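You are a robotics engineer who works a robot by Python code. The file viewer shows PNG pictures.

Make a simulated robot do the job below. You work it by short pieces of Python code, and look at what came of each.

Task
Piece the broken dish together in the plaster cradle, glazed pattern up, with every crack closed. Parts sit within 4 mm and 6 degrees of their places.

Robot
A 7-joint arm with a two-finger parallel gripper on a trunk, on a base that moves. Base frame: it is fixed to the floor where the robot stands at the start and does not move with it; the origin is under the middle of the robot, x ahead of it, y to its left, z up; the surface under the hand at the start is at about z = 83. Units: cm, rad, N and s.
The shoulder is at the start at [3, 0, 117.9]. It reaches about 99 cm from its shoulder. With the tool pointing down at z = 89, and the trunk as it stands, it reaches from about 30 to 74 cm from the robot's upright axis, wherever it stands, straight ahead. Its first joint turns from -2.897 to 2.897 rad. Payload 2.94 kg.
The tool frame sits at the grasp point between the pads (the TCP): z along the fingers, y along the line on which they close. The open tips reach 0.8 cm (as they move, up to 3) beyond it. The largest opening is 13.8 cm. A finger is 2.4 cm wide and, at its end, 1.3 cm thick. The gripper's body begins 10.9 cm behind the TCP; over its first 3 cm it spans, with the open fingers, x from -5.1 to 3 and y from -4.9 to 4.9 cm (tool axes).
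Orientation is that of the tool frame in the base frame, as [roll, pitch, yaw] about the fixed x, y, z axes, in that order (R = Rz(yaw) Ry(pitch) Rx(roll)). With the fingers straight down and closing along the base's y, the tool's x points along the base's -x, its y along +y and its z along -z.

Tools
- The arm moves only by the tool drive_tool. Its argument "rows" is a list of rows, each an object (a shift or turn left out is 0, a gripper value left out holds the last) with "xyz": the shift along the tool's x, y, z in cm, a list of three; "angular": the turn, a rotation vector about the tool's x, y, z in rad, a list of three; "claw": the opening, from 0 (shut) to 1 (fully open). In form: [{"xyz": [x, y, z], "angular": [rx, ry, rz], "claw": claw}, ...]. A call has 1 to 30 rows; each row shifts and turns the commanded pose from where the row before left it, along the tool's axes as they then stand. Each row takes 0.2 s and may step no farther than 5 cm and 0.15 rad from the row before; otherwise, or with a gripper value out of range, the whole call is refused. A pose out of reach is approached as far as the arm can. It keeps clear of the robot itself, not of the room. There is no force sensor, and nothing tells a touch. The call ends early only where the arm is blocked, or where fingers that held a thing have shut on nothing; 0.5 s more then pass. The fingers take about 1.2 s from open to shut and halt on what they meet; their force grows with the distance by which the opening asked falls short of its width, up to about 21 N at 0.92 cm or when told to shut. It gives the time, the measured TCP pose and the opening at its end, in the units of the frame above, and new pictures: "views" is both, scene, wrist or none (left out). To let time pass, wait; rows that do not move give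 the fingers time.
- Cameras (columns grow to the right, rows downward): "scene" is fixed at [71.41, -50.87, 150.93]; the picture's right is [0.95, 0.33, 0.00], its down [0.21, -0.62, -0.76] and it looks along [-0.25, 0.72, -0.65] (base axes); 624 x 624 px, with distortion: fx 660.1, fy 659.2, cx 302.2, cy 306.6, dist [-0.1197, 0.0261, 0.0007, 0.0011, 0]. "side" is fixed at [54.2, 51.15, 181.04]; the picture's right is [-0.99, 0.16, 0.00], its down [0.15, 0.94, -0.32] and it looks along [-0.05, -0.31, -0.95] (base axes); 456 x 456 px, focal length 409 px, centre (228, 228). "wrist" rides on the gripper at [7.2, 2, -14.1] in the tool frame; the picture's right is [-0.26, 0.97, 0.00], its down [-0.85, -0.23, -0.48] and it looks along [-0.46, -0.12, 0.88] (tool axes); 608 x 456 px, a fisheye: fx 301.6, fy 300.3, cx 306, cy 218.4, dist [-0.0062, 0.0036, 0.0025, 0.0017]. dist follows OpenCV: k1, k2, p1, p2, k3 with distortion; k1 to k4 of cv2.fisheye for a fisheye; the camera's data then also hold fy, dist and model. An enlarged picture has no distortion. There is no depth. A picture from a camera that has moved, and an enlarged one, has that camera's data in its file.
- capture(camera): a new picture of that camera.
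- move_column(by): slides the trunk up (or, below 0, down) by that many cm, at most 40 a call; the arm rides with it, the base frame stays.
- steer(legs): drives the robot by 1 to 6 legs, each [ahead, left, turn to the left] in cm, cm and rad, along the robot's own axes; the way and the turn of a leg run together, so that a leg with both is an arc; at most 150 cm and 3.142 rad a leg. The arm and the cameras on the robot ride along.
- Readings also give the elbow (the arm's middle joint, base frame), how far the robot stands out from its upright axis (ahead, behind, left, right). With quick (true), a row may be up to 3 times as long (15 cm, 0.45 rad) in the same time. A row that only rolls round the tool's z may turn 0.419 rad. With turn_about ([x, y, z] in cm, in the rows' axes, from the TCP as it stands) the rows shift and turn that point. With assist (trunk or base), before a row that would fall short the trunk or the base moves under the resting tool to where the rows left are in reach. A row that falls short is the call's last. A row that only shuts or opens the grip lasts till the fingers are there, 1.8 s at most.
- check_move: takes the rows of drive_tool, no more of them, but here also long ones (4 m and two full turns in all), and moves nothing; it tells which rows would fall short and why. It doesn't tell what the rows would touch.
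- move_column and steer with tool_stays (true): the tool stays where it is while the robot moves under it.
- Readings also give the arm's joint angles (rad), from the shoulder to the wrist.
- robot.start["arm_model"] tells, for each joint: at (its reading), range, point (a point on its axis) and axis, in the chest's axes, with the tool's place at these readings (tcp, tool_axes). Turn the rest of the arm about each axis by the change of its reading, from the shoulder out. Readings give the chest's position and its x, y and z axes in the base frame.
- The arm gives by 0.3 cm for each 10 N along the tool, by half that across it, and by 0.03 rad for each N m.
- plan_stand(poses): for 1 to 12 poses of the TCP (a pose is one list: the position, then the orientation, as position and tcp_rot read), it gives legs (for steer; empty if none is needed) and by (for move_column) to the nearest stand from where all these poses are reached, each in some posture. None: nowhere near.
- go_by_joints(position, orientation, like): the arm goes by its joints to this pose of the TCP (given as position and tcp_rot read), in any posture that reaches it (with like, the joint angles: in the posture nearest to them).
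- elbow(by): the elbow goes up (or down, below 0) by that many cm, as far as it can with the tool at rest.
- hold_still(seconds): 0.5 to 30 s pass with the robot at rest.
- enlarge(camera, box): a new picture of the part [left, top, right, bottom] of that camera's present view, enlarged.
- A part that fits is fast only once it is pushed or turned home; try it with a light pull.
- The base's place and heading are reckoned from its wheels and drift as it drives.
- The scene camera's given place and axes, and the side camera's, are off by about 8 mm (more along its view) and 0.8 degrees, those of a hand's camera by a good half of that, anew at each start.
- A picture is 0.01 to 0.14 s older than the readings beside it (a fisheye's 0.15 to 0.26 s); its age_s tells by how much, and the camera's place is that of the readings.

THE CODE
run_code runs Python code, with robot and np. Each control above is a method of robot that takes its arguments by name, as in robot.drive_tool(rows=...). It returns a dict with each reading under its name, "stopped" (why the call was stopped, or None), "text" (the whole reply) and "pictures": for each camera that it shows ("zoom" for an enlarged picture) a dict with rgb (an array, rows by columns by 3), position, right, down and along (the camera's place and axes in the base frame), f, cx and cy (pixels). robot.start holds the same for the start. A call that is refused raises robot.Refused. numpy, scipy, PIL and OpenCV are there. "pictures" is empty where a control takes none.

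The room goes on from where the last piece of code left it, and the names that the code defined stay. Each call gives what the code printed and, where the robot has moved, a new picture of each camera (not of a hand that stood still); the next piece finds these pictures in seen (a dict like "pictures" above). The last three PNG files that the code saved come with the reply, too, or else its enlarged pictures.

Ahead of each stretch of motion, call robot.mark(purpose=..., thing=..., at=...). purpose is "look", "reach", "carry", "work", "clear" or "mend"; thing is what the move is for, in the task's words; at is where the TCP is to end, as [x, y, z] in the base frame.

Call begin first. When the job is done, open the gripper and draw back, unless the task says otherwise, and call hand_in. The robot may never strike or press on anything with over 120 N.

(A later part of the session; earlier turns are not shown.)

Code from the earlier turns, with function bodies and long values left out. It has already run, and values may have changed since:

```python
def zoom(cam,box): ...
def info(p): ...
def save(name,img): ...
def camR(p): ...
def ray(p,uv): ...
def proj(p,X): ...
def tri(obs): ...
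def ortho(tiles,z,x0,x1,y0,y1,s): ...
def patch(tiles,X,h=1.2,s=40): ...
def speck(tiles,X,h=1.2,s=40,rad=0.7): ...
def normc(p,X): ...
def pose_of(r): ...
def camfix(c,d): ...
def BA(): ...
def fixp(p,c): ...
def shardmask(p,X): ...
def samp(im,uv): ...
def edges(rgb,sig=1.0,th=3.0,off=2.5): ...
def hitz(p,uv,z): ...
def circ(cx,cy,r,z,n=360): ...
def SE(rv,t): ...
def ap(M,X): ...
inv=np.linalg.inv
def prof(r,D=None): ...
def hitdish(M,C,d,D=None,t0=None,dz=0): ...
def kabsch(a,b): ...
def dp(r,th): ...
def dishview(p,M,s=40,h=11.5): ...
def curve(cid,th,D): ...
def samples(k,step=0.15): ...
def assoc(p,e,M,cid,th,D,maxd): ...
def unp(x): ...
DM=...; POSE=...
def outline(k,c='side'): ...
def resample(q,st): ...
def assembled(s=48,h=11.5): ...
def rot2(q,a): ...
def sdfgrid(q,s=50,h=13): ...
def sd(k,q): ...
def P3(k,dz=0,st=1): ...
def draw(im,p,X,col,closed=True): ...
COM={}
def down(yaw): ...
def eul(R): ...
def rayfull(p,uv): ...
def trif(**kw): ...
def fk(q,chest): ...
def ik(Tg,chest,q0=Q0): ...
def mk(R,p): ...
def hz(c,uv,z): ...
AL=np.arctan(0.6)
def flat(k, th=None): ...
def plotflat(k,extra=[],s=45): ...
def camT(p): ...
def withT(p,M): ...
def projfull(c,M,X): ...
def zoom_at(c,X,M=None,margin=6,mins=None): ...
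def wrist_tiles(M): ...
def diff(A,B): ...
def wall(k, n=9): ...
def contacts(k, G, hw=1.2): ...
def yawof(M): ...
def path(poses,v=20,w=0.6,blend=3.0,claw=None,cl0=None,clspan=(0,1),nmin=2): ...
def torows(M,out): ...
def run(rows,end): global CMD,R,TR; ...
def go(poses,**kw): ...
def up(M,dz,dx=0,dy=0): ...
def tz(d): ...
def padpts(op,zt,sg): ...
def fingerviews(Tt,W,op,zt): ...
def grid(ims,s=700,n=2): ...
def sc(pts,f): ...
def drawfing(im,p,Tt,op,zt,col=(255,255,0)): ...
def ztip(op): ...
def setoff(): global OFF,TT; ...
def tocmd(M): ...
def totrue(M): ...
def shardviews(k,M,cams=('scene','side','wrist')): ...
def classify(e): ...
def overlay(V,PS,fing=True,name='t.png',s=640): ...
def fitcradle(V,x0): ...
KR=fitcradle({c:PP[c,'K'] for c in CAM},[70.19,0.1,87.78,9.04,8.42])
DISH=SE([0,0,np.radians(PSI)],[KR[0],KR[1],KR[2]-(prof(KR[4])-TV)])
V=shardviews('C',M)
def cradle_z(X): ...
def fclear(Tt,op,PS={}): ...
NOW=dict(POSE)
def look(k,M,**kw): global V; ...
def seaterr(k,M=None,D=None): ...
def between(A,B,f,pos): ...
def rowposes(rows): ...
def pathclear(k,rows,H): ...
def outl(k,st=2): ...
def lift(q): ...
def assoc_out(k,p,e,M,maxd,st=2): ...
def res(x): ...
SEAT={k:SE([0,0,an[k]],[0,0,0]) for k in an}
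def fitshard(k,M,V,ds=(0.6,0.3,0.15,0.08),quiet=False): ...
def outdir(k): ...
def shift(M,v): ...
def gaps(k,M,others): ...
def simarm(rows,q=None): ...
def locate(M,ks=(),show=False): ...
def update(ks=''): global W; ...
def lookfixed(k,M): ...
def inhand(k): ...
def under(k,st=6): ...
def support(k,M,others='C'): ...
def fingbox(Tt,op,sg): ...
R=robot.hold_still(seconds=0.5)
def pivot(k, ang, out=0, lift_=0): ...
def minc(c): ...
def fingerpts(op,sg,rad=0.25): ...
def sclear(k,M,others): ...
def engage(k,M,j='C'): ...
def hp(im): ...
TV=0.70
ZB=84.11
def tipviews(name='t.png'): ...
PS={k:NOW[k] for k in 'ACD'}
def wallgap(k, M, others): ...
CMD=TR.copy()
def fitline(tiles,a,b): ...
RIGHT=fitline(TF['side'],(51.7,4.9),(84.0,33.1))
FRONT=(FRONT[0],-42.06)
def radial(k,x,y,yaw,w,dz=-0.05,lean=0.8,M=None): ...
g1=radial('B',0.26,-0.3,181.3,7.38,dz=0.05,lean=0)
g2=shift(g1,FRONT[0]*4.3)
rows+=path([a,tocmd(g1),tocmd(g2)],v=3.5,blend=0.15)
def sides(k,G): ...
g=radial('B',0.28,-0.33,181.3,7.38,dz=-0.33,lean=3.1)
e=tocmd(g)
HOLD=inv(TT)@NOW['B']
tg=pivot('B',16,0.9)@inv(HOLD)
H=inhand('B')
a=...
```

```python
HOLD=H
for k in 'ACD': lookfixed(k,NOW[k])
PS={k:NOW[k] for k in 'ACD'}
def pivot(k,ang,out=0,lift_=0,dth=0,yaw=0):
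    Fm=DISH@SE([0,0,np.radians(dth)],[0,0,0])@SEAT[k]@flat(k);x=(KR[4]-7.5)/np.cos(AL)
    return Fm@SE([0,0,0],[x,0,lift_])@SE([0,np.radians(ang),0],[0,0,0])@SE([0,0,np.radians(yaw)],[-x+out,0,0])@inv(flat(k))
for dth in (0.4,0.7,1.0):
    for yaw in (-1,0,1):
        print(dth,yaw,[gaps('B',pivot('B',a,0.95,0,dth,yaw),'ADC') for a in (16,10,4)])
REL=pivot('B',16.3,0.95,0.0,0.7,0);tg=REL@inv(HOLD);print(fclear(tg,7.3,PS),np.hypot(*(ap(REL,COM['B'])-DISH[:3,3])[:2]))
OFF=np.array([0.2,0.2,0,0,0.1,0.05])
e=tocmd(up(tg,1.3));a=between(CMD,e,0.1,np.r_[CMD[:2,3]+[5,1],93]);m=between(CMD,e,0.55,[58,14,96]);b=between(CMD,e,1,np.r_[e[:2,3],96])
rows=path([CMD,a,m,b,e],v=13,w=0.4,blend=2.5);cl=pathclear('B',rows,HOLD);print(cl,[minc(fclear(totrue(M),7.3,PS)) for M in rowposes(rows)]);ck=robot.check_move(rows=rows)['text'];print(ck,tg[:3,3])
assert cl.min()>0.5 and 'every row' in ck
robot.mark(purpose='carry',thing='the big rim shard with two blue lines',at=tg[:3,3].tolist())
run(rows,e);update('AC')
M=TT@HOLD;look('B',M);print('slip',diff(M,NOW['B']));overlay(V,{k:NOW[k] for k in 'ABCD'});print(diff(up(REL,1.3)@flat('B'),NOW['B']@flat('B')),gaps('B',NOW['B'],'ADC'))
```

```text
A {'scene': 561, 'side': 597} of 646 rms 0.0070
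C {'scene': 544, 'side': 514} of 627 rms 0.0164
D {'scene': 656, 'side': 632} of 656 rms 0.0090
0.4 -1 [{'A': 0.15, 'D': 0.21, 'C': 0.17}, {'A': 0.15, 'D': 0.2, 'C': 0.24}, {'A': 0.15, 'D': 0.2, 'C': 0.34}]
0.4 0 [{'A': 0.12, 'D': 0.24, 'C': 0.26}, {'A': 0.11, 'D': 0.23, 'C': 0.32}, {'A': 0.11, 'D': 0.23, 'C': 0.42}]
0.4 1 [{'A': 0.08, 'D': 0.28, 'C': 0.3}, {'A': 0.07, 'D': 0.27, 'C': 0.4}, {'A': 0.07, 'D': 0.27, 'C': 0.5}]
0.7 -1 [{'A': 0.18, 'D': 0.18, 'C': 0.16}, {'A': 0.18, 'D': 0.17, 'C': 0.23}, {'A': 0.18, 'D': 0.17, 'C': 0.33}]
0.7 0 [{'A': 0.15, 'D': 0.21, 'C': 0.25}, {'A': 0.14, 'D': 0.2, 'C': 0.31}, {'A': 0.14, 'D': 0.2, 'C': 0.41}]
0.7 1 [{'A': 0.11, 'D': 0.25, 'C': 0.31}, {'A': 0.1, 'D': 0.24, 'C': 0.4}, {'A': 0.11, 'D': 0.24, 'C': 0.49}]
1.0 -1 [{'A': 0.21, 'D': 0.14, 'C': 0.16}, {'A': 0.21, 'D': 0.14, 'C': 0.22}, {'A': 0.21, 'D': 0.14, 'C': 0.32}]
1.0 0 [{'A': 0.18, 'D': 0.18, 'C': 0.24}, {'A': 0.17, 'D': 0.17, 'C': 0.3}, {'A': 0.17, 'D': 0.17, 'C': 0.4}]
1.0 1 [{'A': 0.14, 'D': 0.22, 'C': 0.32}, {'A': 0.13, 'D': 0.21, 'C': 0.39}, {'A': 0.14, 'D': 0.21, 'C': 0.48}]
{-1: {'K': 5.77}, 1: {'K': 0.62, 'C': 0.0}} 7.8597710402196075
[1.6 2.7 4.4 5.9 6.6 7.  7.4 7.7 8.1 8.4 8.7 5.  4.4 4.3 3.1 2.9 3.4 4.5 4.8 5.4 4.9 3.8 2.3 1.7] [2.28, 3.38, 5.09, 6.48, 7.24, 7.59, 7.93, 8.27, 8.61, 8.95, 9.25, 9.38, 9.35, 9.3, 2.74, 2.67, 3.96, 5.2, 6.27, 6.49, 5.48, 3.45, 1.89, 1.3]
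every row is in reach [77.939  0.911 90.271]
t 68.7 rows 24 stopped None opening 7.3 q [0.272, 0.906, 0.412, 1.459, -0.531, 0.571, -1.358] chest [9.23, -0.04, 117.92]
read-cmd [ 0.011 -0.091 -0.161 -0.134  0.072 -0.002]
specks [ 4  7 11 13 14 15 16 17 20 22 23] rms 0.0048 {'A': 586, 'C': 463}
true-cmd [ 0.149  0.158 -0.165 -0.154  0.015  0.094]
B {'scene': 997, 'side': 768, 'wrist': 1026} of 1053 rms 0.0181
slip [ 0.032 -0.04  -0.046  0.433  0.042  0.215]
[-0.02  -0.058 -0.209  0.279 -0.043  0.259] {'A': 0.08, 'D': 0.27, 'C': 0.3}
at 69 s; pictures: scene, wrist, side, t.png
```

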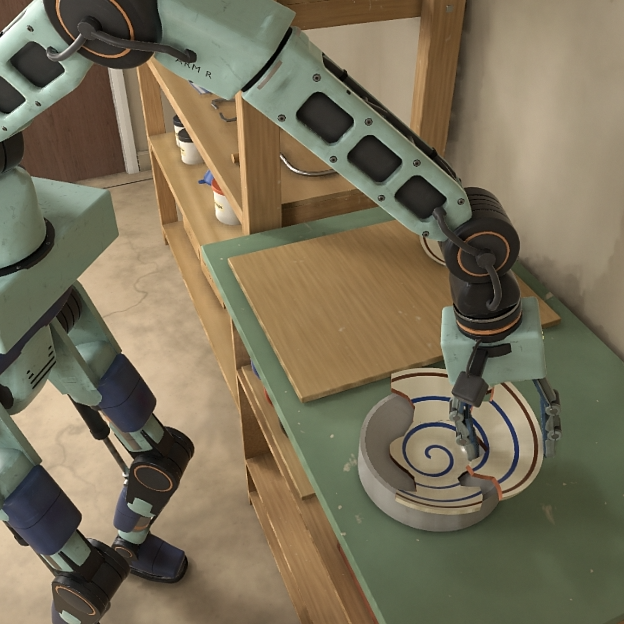

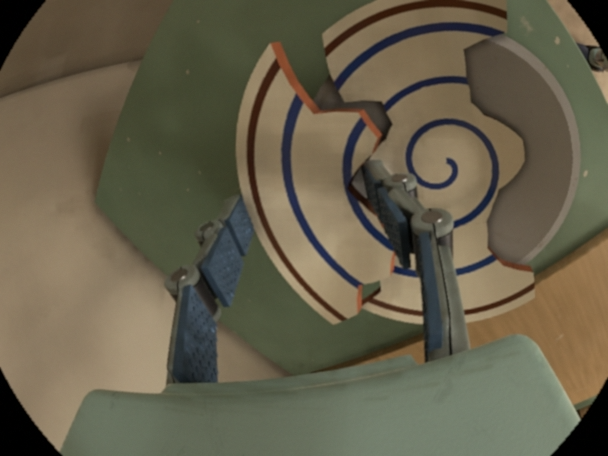

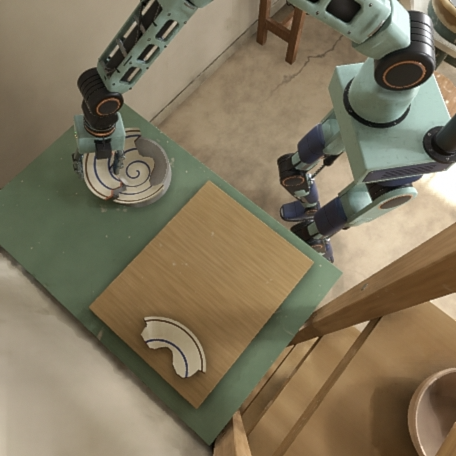

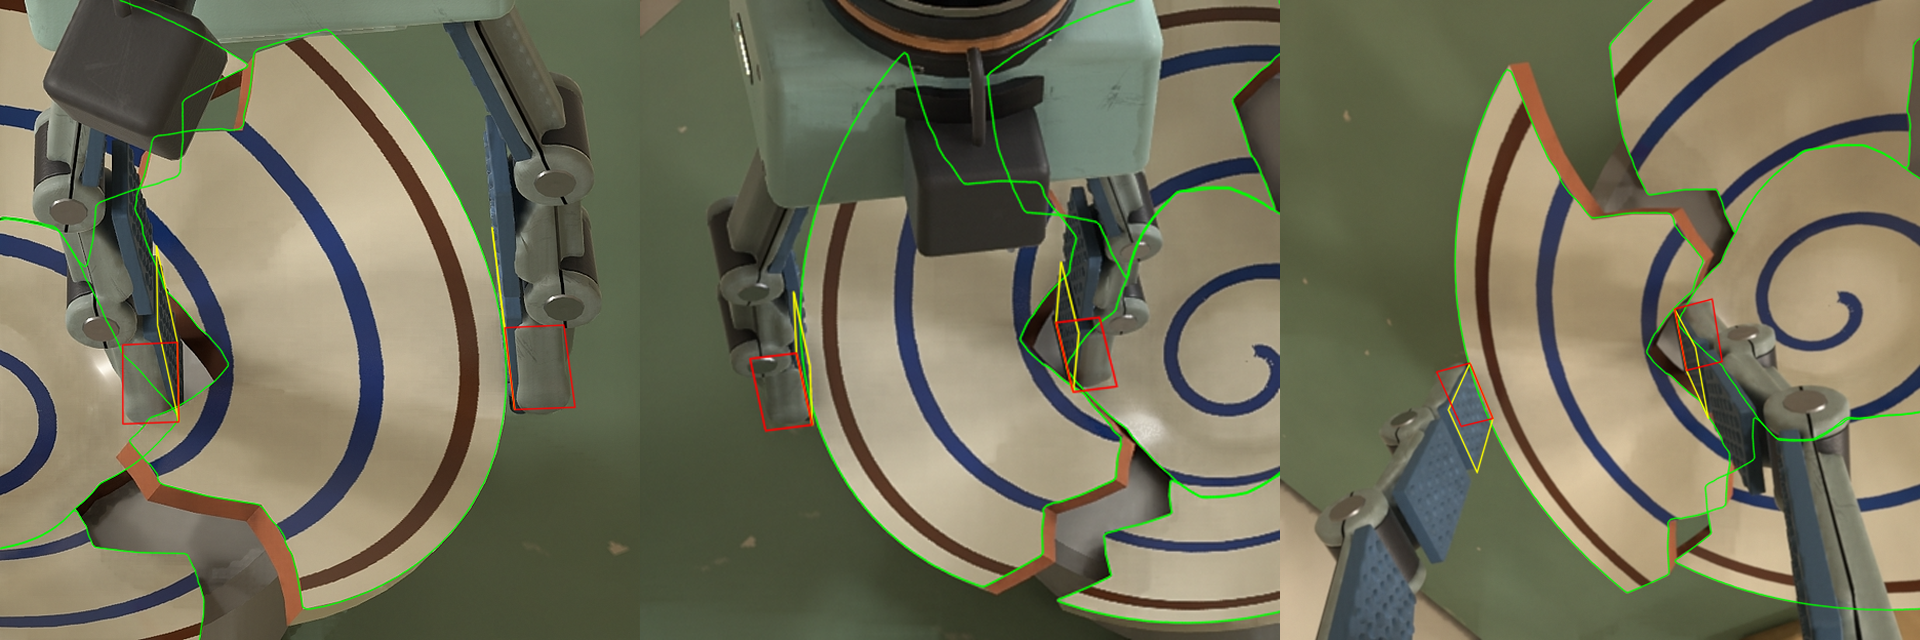

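```python
lookfixed('B',NOW['B']);update('ABC');print(diff(TT@HOLD@flat('B'),NOW['B']@flat('B')),gaps('B',NOW['B'],'ADC'));HOLD=inv(TT)@NOW['B']
REL=pivot('B',17,0.95,0.0,0.97,0);tg=REL@inv(HOLD);print(fclear(tg,7.3,PS))
OFF[2]+=0.04
go([tocmd(up(tg,0.6)),tocmd(up(tg,0.03))],v=2.5,blend=0.2);lookfixed('B',REL);update('ABC');look('B',NOW['B']);overlay(V,{k:NOW[k] for k in 'ABCD'})
print(diff(REL@flat('B'),NOW['B']@flat('B')),gaps('B',NOW['B'],'ADC'),sclear('B',NOW['B'],'ACD'),fclear(TT,7.3,PS),fclear(TT,7.8,PS))
```

```text
B {'scene': 1000, 'side': 767} of 1053 rms 0.0112
specks [ 7 11 13 14 16 17 20 22 23] rms 0.0069 {'A': 586, 'B': 1025, 'C': 463}
true-cmd [ 0.159  0.167 -0.175 -0.257  0.033  0.115]
[ 0.03  -0.056 -0.028  0.172  0.003  0.058] {'A': 0.04, 'D': 0.3, 'C': 0.28}
{-1: {'K': 5.75}, 1: {'K': 0.72, 'C': 0.08}}
t 70.0 rows 5 stopped None opening 7.3 q [0.258, 0.929, 0.403, 1.445, -0.534, 0.569, -1.349] chest [9.24, -0.03, 117.92]
read-cmd [-0.027  0.061 -0.132 -0.183 -0.231 -0.157]
B {'scene': 997, 'side': 766} of 1053 rms 0.0106
specks [] rms 0.0019 {'A': 577, 'B': 1026, 'C': 453}
true-cmd [ 0.222  0.182 -0.146 -0.361  0.284 -0.107]
B {'scene': 995, 'side': 762, 'wrist': 1024} of 1053 rms 0.0099
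[ 0.024  0.074  0.039 -0.188 -0.049 -0.216] {'A': 0.26, 'D': 0.12, 'C': 0.18} {'K': 0.04} {-1: {'K': 5.75}, 1: {'K': 0.74, 'C': 0.1}} {-1: {'K': 5.89}, 1: {'K': 0.88, 'C': 0.21}}
at 70 s; pictures: scene, wrist, side, t.png
```

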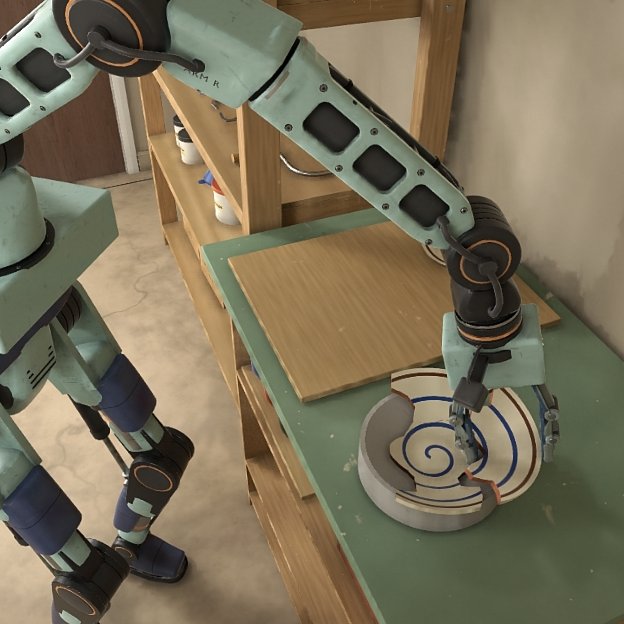

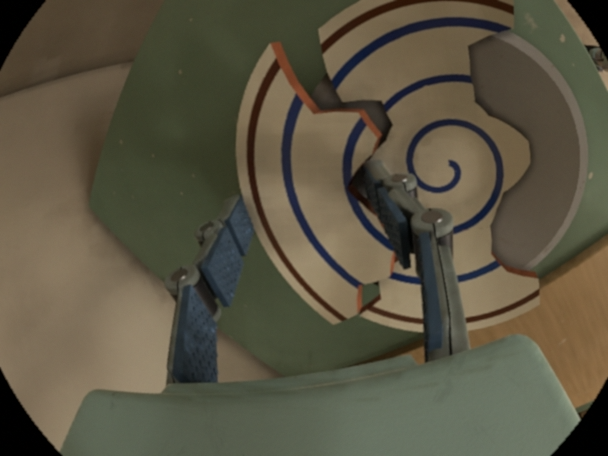

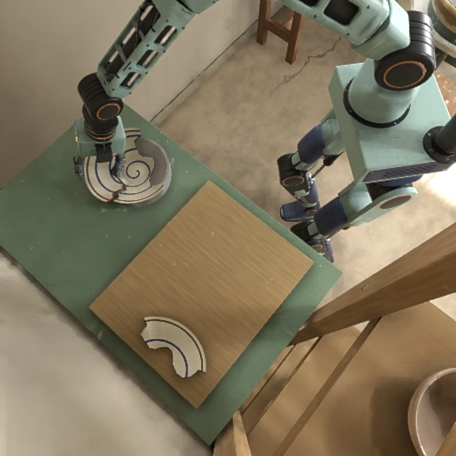

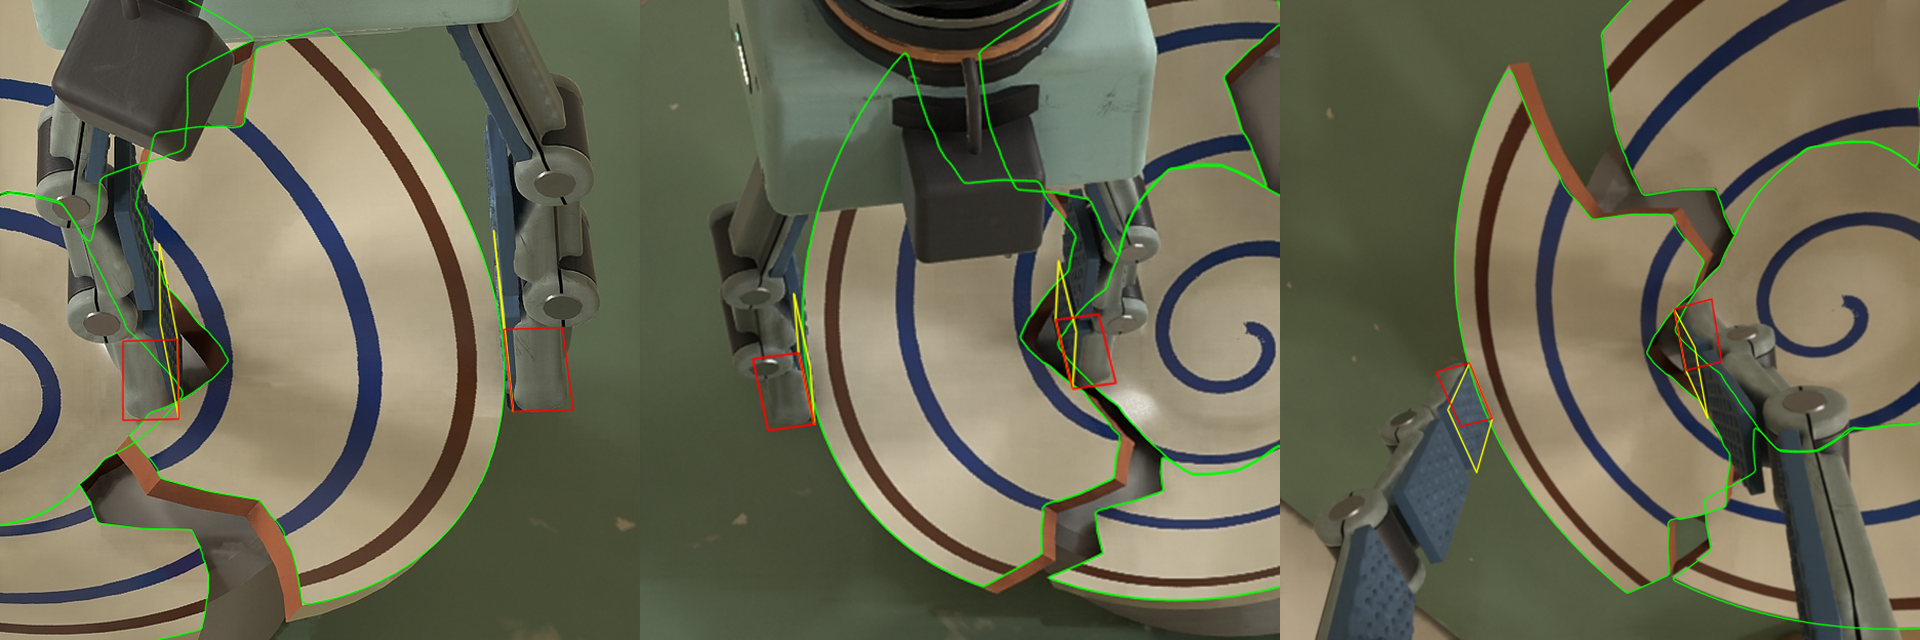

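```python
e=shift(up(CMD,-0.08),[0.02,-0.03,0])
robot.mark(purpose='clear',thing='the big rim shard with two blue lines',at=e[:3,3].tolist())
run(torows(CMD,[e])+[{},{'claw':7.8/13.8},{},{}],e)
def multi(k,cands):
    Vv=shardviews(k,cands[0],('scene','side'));best=None
    E={c:classify(edges(p['rgb'],th=2.0,off=3)) for c,p in Vv.items()}
    for M in cands:
        try: N=fitshard(k,M,Vv,quiet=True)
        except Exception as ex: continue
        n=sum(len(assoc(Vv[c],E[c],N,*samples(k,0.1),DM,0.05)[0])+len(assoc_out(k,Vv[c],E[c],N,0.05)[0]) for c in Vv)
        if best is None or n>best[0]: best=(n,N)
    print('best',best[0]);NOW[k]=best[1]
multi('B',[pivot('B',0,0),pivot('B',0,0.5),pivot('B',10,0.6),REL]);update('AC');look('B',NOW['B']);seaterr('B');overlay(V,{k:NOW[k] for k in 'B'},fing=False)
print(gaps('B',NOW['B'],'ADC'),engage('B',NOW['B']),fclear(TT,7.8,NOW))
```

```text
t 71.3 rows 5 stopped None opening 7.78 q [0.267, 0.93, 0.412, 1.442, -0.529, 0.574, -1.36] chest [9.22, -0.03, 117.92]
read-cmd [-0.067  0.091 -0.042  0.206 -0.117 -0.331]
best 1578
specks [ 4  6  7 11 12 13 14 16 17 20 22 23] rms 0.0079 {'A': 584, 'C': 438}
true-cmd [ 0.194  0.224 -0.086  0.178 -0.099 -0.065]
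B {'scene': 938, 'side': 655, 'wrist': 958} of 1053 rms 0.0137
B com off (out,ccw,up) [-0.09  0.07  0.01] turn [ 0.35 -0.04  0.65] max point 0.21
{'A': -0.01, 'D': -0.04, 'C': -0.05} (np.float64(0.69), np.float64(0.74)) {-1: {'K': 5.91}, 1: {'K': 0.82, 'B': 0.11, 'C': 0.15}}
at 71 s; pictures: scene, wrist, side, t.png
```

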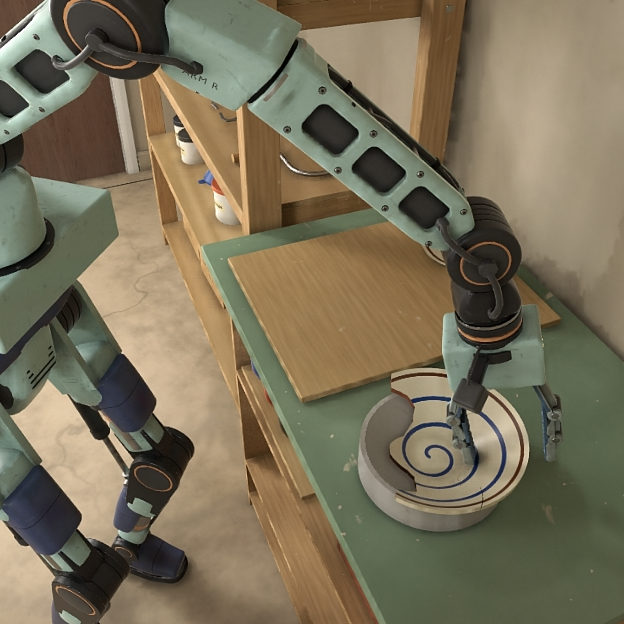

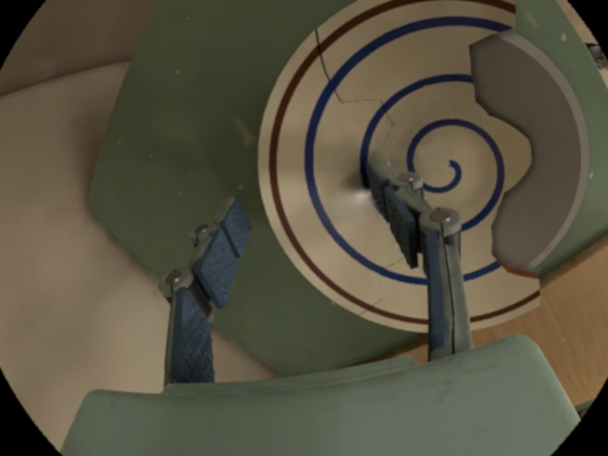

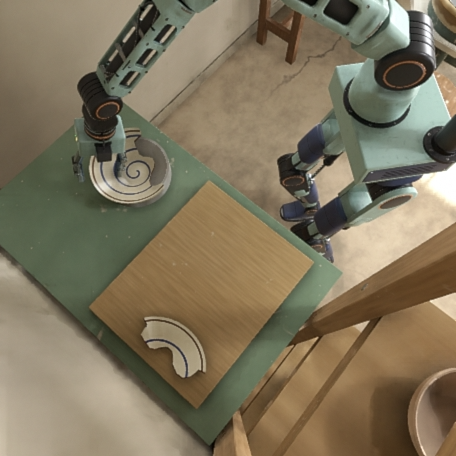

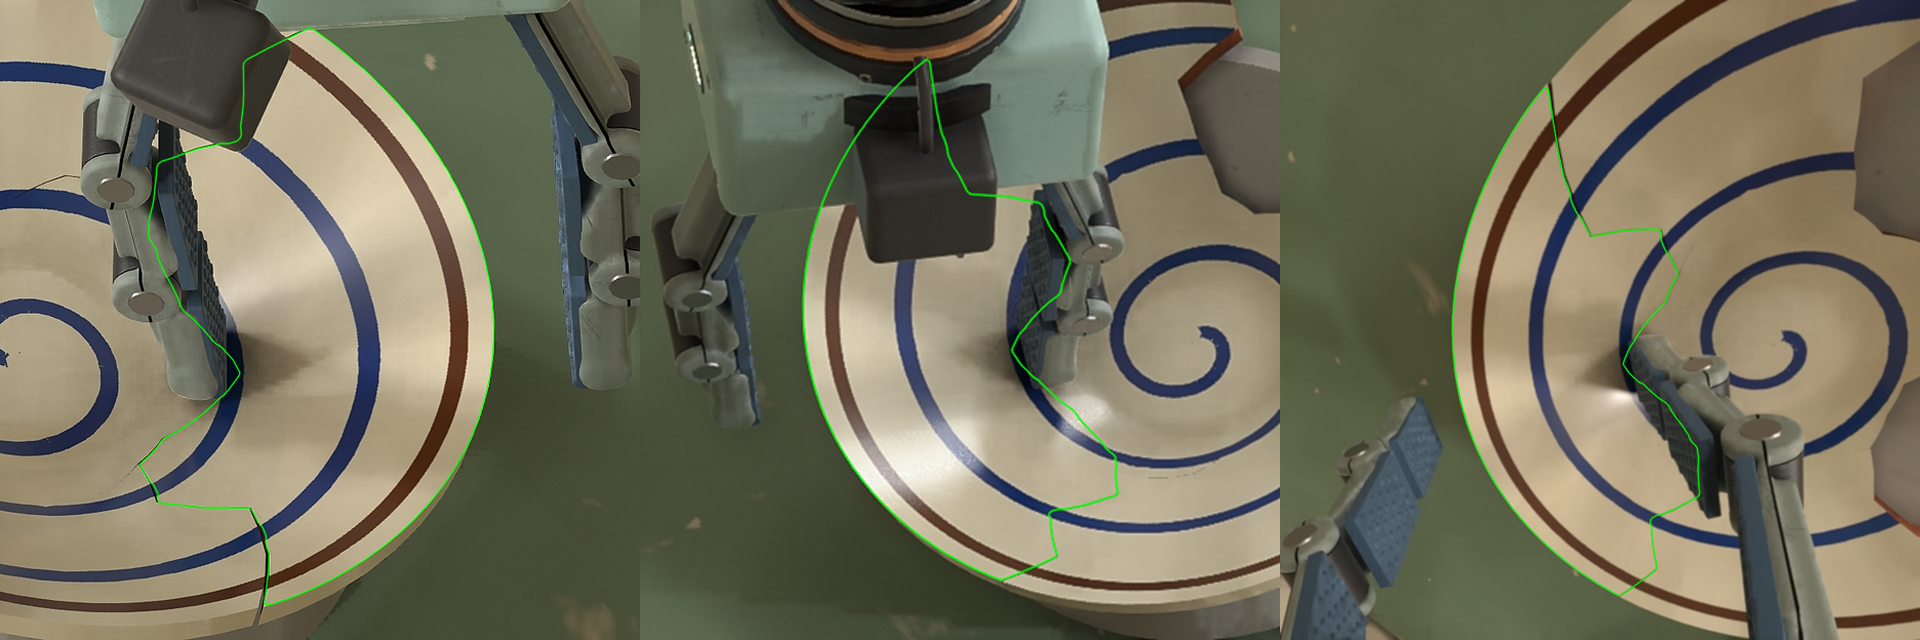

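```python
def radialE(x=0.61,y=0.27,yaw=-1.5,w=6.6,dz=0.13,lean=0,M=None):
    G=(NOW['E'] if M is None else M)@flat('E')@mk(down(yaw),[x,y,0]);G[:3,:3]=down(yawof(G));G=G@SE([-np.radians(lean),0,0],[0,0,0])
    G[2,3]+=ZB+dz-ap(G,[0,-w/2,0])[2];return G@tz(-ztip(w-0.1))
g=radialE();print(g,yawof(g),contacts('E',inv(NOW['E'])@g@tz(ztip(6.5)),1.17))
OFF=np.array([0.2,0.3,-0.05,0,0,0.1])
e=tocmd(up(g,2.0));a0=CMD@tz(-3);a=between(CMD,e,0.1,np.r_[a0[:2,3]+[-1,1.5],96]);b=between(CMD,e,0.97,np.r_[e[:2,3],94.5])
rows=path([CMD,a0,a,b,e],v=16,w=0.6,blend=2.0,claw=7.5/13.8,clspan=(0.3,1));ck=robot.check_move(rows=rows)['text'];print(ck,simarm(rows)[::4].round(2))
cl=[minc(fclear(totrue(M),r.get('claw',7.8/13.8)*13.8,NOW)) for r,M in zip(rows,rowposes(rows))];print(cl);assert min(cl)>0.3 and 'every row' in ck
robot.mark(purpose='reach',thing='the last rim shard of the dish',at=g[:3,3].tolist())
run(rows,e);update('E');look('E',POSE['E']);print(diff(POSE['E'],NOW['E']));overlay(V,{'E':NOW['E']})
for k in 'ABCD': lookfixed(k,NOW[k]);seaterr(k)
```

```text
[[ 0.646 -0.763  0.    64.182]
 [-0.763 -0.646  0.    43.635]
 [ 0.     0.    -1.    87.12 ]
 [ 0.     0.     0.     1.   ]] -139.7639443691486 [[-3.29  1.13  1.17 -0.05 -0.05]
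 [ 3.31 -1.13  0.36 -0.51 -0.48]]
every row is in reach [[  0.27   0.91   0.42   1.45  -0.53   0.58  -1.36  41.9   -6.76 137.45]
 [  0.2    0.81   0.48   1.5   -0.51   0.71  -1.37  40.15  -4.05 140.54]
 [ -0.01   0.84   0.5    1.45  -0.53   0.82  -1.3   41.12   1.78 139.59]
 [ -0.22   0.95   0.53   1.26  -0.54   0.99  -1.28  42.04   8.45 136.54]
 [ -0.46   1.14   0.56   0.89  -0.54   1.22  -1.33  41.77  16.65 130.42]]
[0.98, 3.17, 5.74, 5.48, 3.91, 2.25, 8.96, 8.93, 8.9, 8.88, 8.85, 8.83, 8.81, 8.79, 5.74, 7.54, 7.55, 4.96, 2.7, 1.85]
t 75.8 rows 20 stopped None opening 7.51 q [-0.485, 1.227, 0.529, 0.853, -0.541, 1.168, -1.356] chest [9.21, -0.04, 117.92]
read-cmd [ 0.058 -0.085 -0.15   0.183 -0.04  -0.041]
specks [1] rms 0.0004 {'E': 1079}
true-cmd [-0.106  0.327 -0.189 -0.024  0.052  0.08 ]
E {'scene': 808, 'side': 455, 'wrist': 1079} of 1079 rms 0.0072
[-0.003  0.003  0.001 -0.014 -0.043 -0.008]
A {'scene': 564, 'side': 593} of 646 rms 0.0102
A com off (out,ccw,up) [-0.12  0.01 -0.01] turn [-0.04 -0.02  0.02] max point 0.12
B {'scene': 1026, 'side': 949} of 1053 rms 0.0130
B com off (out,ccw,up) [-0.1   0.08  0.01] turn [0.45 0.01 0.52] max point 0.20
C {'scene': 527, 'side': 467} of 627 rms 0.0175
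C com off (out,ccw,up) [-0.01 -0.02  0.01] turn [ 0.08 -0.05  0.17] max point 0.04
D {'scene': 654, 'side': 608} of 656 rms 0.0114
D com off (out,ccw,up) [-0.06  0.13 -0.01] turn [0.51 0.05 0.75] max point 0.20
at 76 s; pictures: scene, wrist, side, t.png
```

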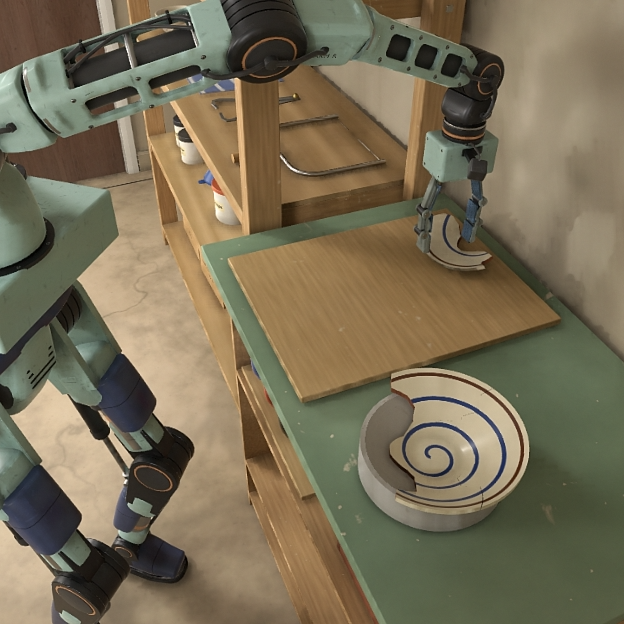

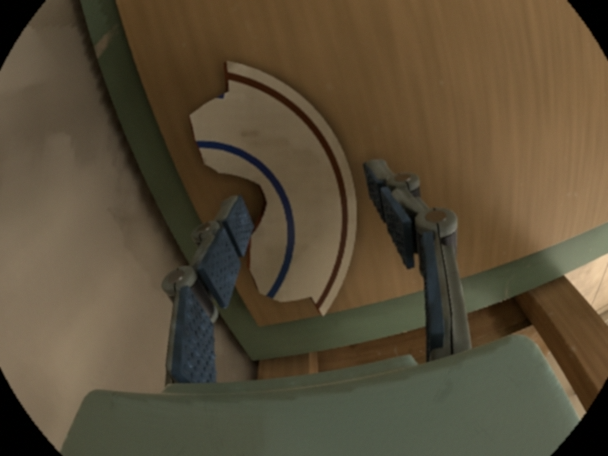

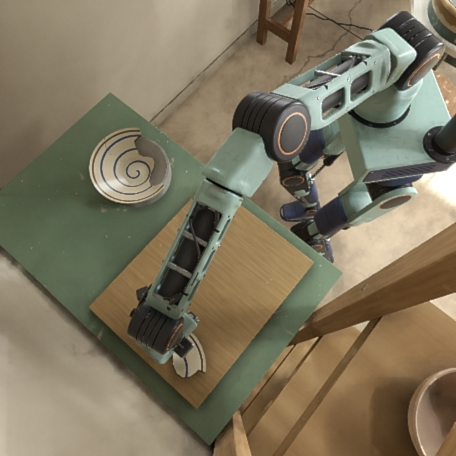

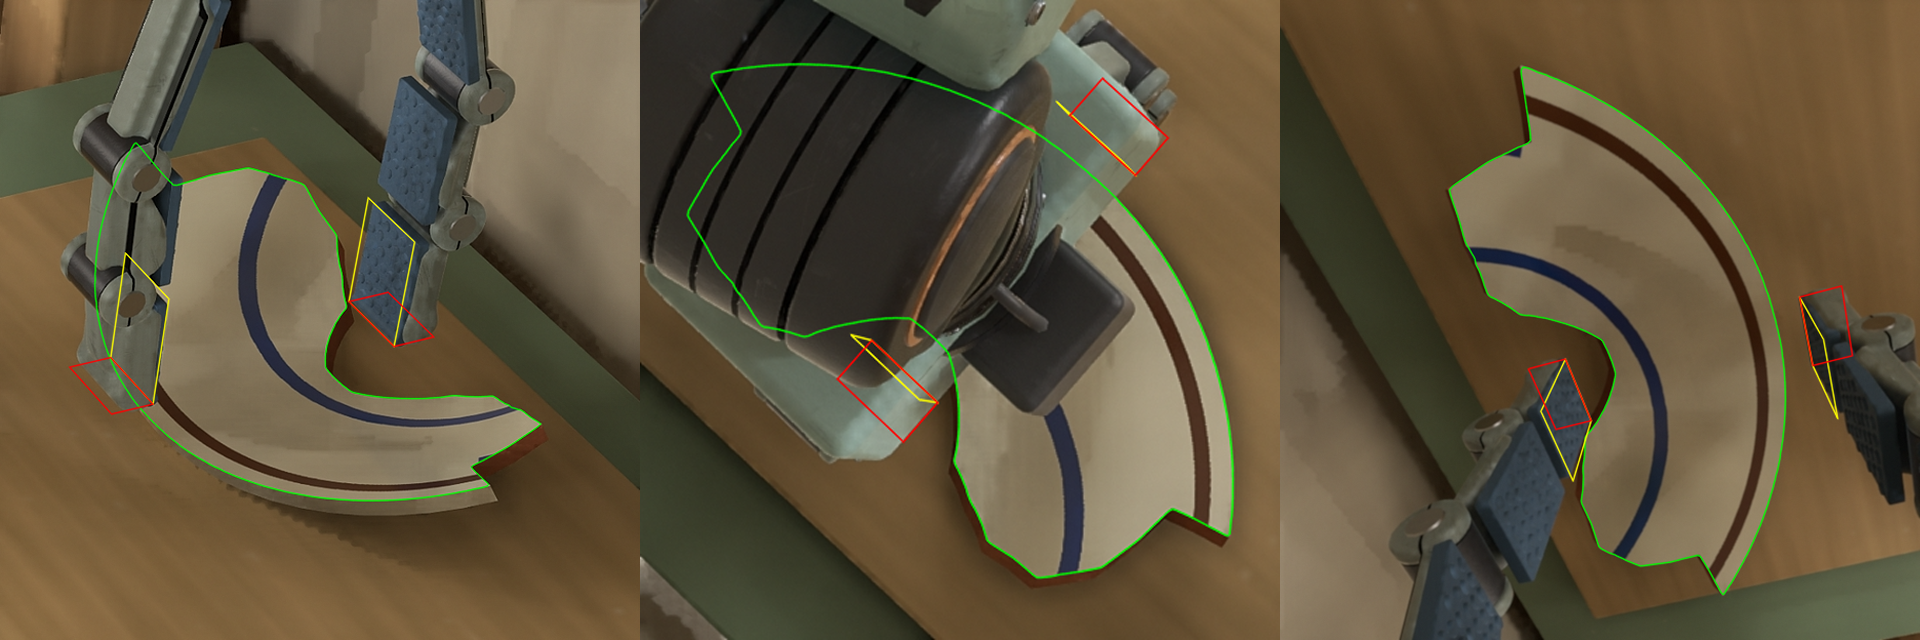

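```python
def sidesE(G):
    X=ap(inv(G),np.vstack([resample(P3('E',-d),0.01) for d in np.linspace(0.4,TV,8)]));X=X[(np.abs(X[:,0])<=1.15)&(X[:,2]<=0)];return [X[X[:,0]*s>0,1].min().round(2) for s in (-1,1)]
for y in (0.2,0.24,0.28): print(y,sidesE(inv(NOW['E'])@radialE(y=y)@tz(ztip(6.5))))
g=radialE(y=0.24,dz=0.12);OFF=np.array([-0.05,0.32,-0.13,0,0.05,0.08])
e=tocmd(g);run(path([CMD,e],v=4)+[{'claw':6.35/13.8}],e)
lookfixed('E',NOW['E']);update('E');look('E',NOW['E']);HOLD=inv(TT)@NOW['E']
print(diff(g,TT));print(contacts('E',inv(HOLD)@tz(ztip(R['opening'])),1.17),sidesE(inv(HOLD)@tz(ztip(R['opening']))),[fingbox(TT,R['opening'],s)[:,2] for s in (-1,1)]);overlay(V,{'E':NOW['E']})
```

```text
0.2 [np.float64(-3.3), np.float64(-3.21)]
0.24 [np.float64(-3.27), np.float64(-3.26)]
0.28 [np.float64(-3.24), np.float64(-3.3)]
t 77.6 rows 6 stopped None opening 6.52 q [-0.49, 1.264, 0.52, 0.831, -0.545, 1.15, -1.363] chest [9.21, -0.04, 117.92]
read-cmd [-0.111 -0.061 -0.11   0.183  0.01  -0.053]
E {'scene': 786, 'side': 451} of 1079 rms 0.0092
specks [] rms 0.0004 {'E': 1035}
true-cmd [-0.013  0.223 -0.093 -0.028  0.026  0.025]
E {'scene': 778, 'side': 451, 'wrist': 1035} of 1079 rms 0.0071
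[ 0.037 -0.097  0.037 -0.028 -0.024 -0.055]
[[-3.33 -1.17 -1.13 -0.05 -0.04]
 [ 3.27 -1.14  0.73 -0.53 -0.46]] [np.float64(-3.34), np.float64(-3.17)] [array([84.27 , 84.268, 84.268, 84.27 ]), array([84.27 , 84.268, 84.268, 84.27 ])]
at 78 s; pictures: scene, wrist, side, t.png
```

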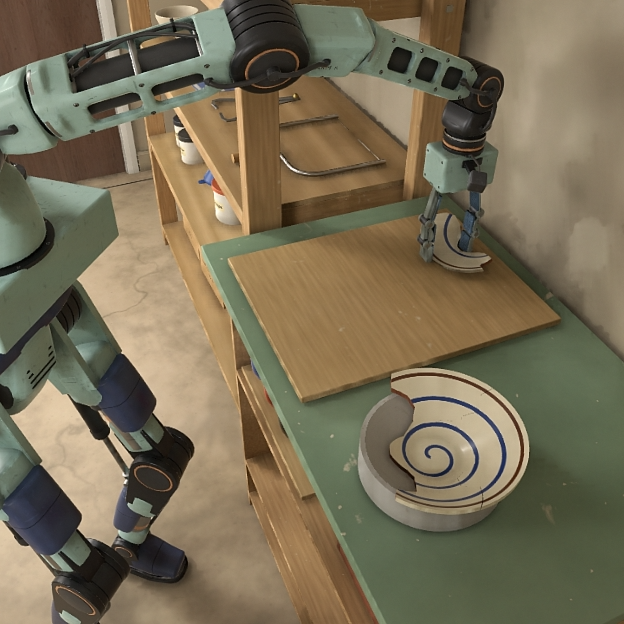

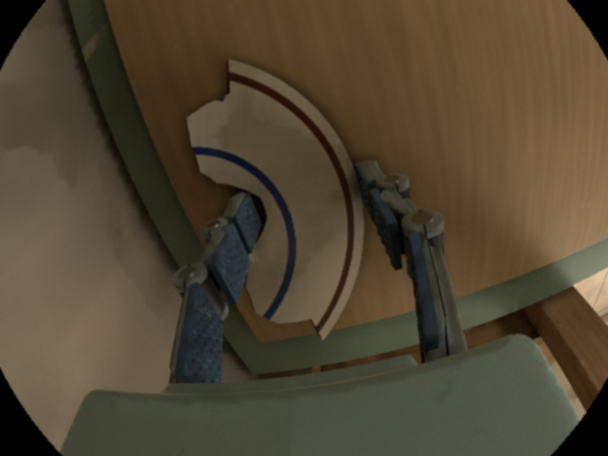

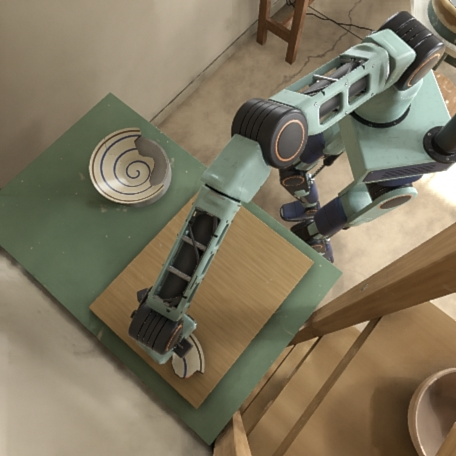

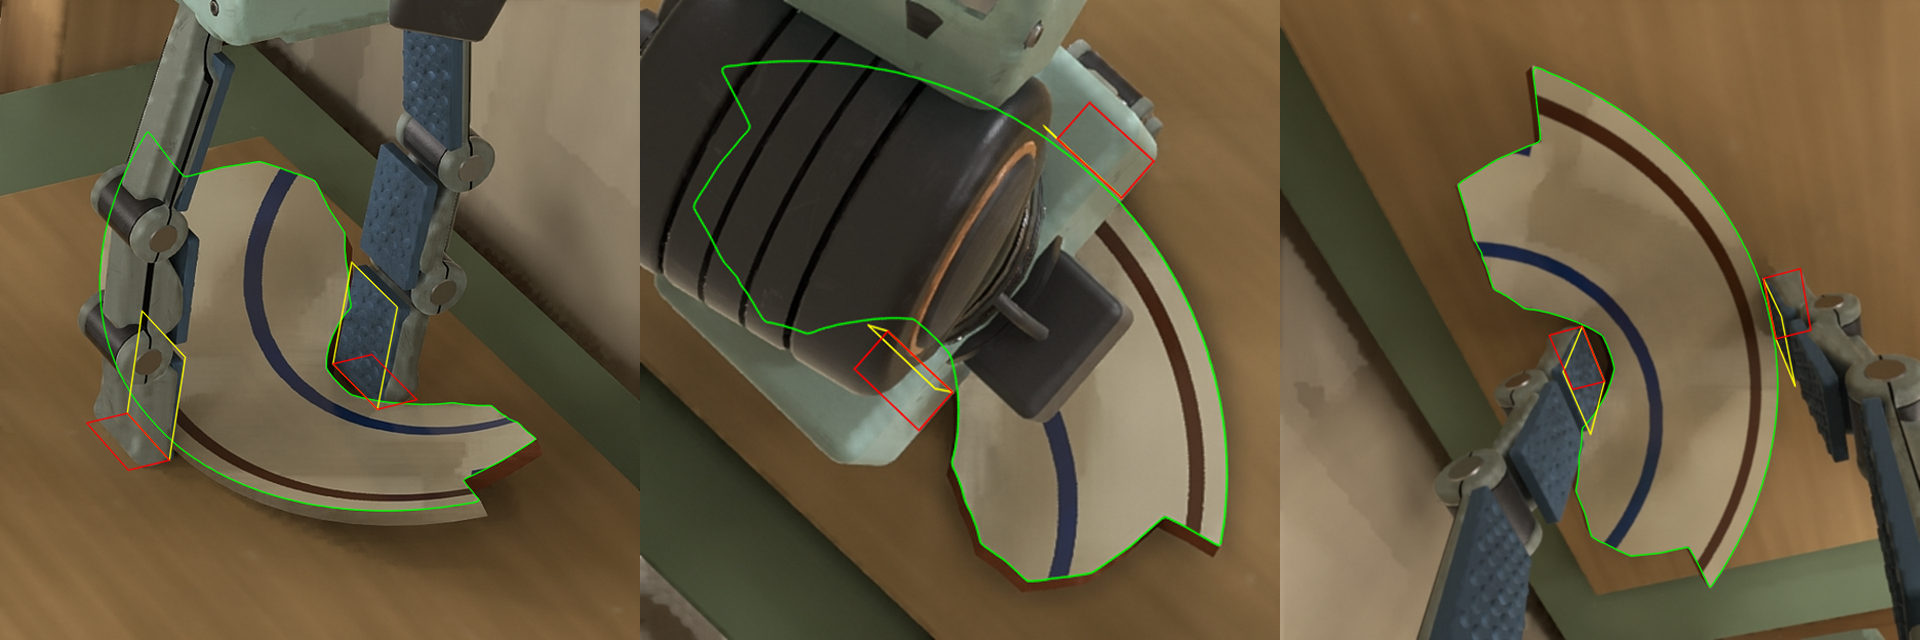

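```python
RIGHT=(RIGHT[0],30.29);n=RIGHT[0];t=np.array([-n[1],n[0],0])
g2=mk(down(140),n*27+t*70+[0,0,g[2,3]]);g2=shift(g2,n*(0.28-(fingbox(g2,6.5,-1)@n-RIGHT[1]).min()));print(g2[:3,3],ap(g2@HOLD,COM['E'])@n-RIGHT[1])
OFF=np.array([0.22,0.2,-0.03,0,0.05,0.1]);e=tocmd(g2)
rows=path([CMD,e],v=8,w=0.5);X=np.vstack([ap(M@HOLD,P3('E',0,5)) for M in rowposes(rows)]);print((X@t).max(),np.hypot(X[:,0]-KR[0],X[:,1]-KR[1]).min())
ck=robot.check_move(rows=rows)['text'];assert 'every row' in ck and (X@t).max()<87
robot.mark(purpose='carry',thing='the last rim shard of the dish',at=g2[:3,3].tolist())
run(rows,e);M=totrue(CMD)@HOLD;multi('E',[M]+[totrue(CMD)@SE([0,0,a],[0,0,0])@HOLD for a in (-0.1,0.1)]);update('E');look('E',NOW['E']);overlay(V,{'E':NOW['E']})
g=radialE(x=0.58,y=0.24,w=6.66,dz=-0.3,lean=3.2);print(diff(TT,g),fingbox(g,6.56,-1)@n-RIGHT[1],contacts('E',inv(NOW['E'])@g@tz(ztip(6.56)),1.17),sidesE(inv(NOW['E'])@g@tz(ztip(6.56))),fingbox(g,6.56,1)[:,2])
```

```text
[70.902 25.084 87.11 ] -1.6675782032445987
82.41916465445517 16.745864344940657
t 81.4 rows 17 stopped None opening 6.47 q [-0.255, 1.089, 0.279, 1.122, -0.3, 0.969, -0.305] chest [9.17, -0.11, 117.88]
read-cmd [ 0.018 -0.034  0.12   0.022  0.076 -0.076]
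best 1576
specks [ 4  5  6 12 15 16 18 19 23] rms 0.0034 {'E': 1056}
true-cmd [0.097 0.332 0.02  0.028 0.065 0.065]
E {'scene': 888, 'side': 702, 'wrist': 1056} of 1079 rms 0.0080
[ 0.231 -0.057 -0.295  2.068  2.403 -1.787] [0.516 0.213 1.5   1.803] [[-3.29 -1.14  1.17 -0.36 -0.33]
 [ 3.37 -1.16  0.42 -0.66 -0.58]] [np.float64(-3.29), np.float64(-3.24)] [84.182 84.182 84.254 84.254]
at 81 s; pictures: scene, wrist, side, t.png
```

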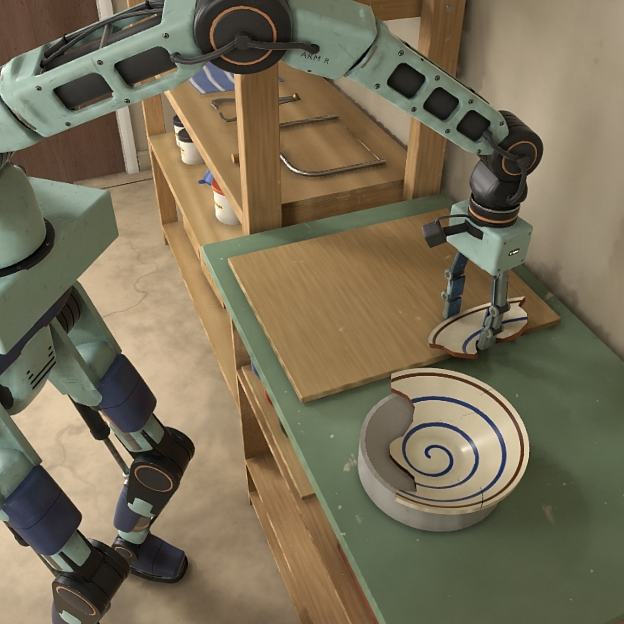

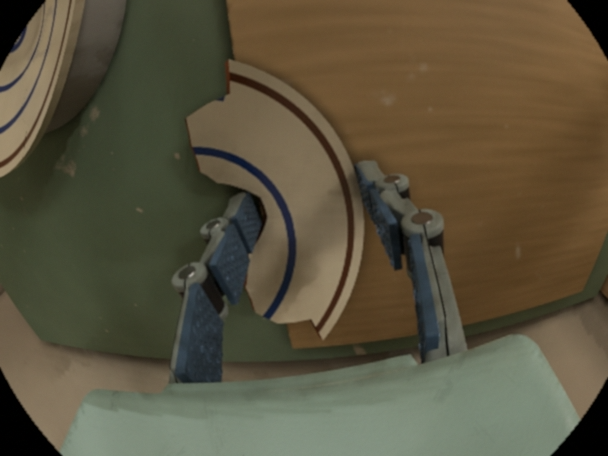

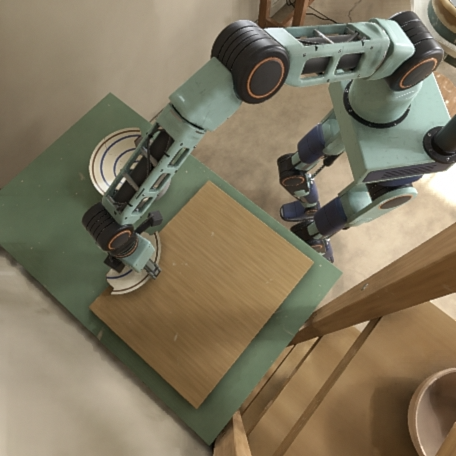

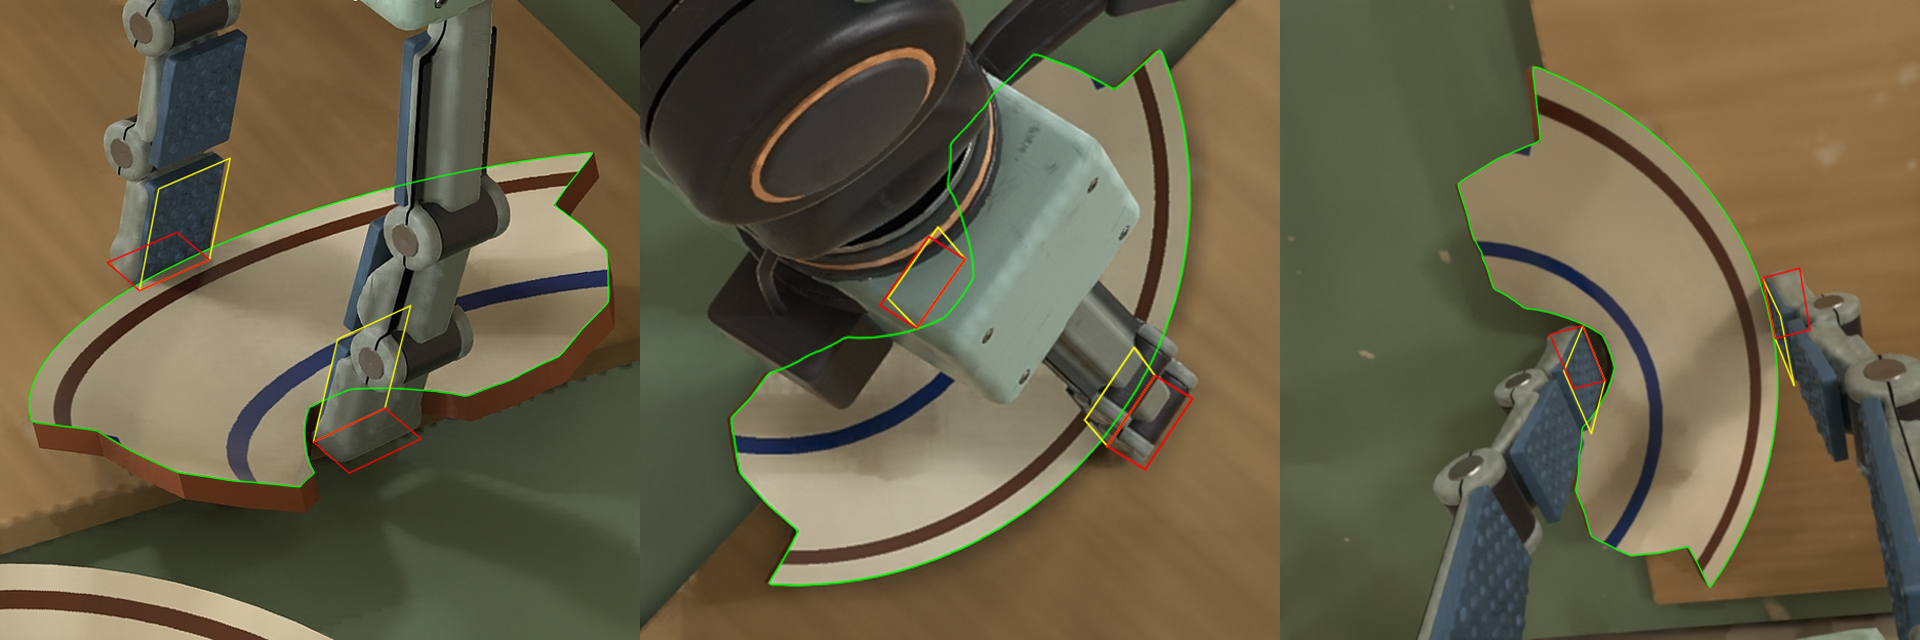

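```python
g=radialE(x=0.56,y=0.25,w=6.66,dz=-0.31,lean=3.2);OFF=np.array([0.17,0.25,0.0,0.03,0.06,0.07]);e=tocmd(g)
robot.mark(purpose='reach',thing='the last rim shard of the dish',at=g[:3,3].tolist())
run([{'claw':7.25/13.8}]+path([CMD,e],v=3,w=0.2)+[{},{'claw':5.5/13.8}],e)
lookfixed('E',NOW['E']);update('E');look('E',NOW['E']);HOLD=inv(TT)@NOW['E']
print(diff(g,TT));print(contacts('E',inv(HOLD)@tz(ztip(R['opening'])),1.17),sidesE(inv(HOLD)@tz(ztip(R['opening']))),[fingbox(TT,R['opening'],s)[:,2] for s in (-1,1)],fingbox(TT,R['opening'],-1)@n-RIGHT[1]);overlay(V,{'E':NOW['E']})
```

```text
t 83.9 rows 8 stopped None opening 6.7 q [-0.223, 1.124, 0.304, 1.07, -0.264, 1.012, -0.328] chest [9.2, -0.11, 117.87]
read-cmd [-0.039 -0.118  0.035  0.126  0.339 -0.003]
E {'scene': 904, 'side': 707} of 1079 rms 0.0084
specks [ 4  5  6 15 16 18 19 23] rms 0.0036 {'E': 1075}
true-cmd [ 0.108  0.155 -0.113  0.044  0.325  0.139]
E {'scene': 904, 'side': 713, 'wrist': 1077} of 1079 rms 0.0081
[-0.062 -0.095 -0.113  0.014  0.265  0.069]
[[-3.36 -1.16 -1.12 -0.47 -0.46]
 [ 3.36 -1.17  0.75 -0.65 -0.62]] [np.float64(-3.35), np.float64(-3.19)] [array([83.689, 83.682, 83.605, 83.612]), array([84.093, 84.086, 84.164, 84.171])] [0.629 0.324 1.611 1.916]
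at 84 s; pictures: scene, wrist, side, t.png
```

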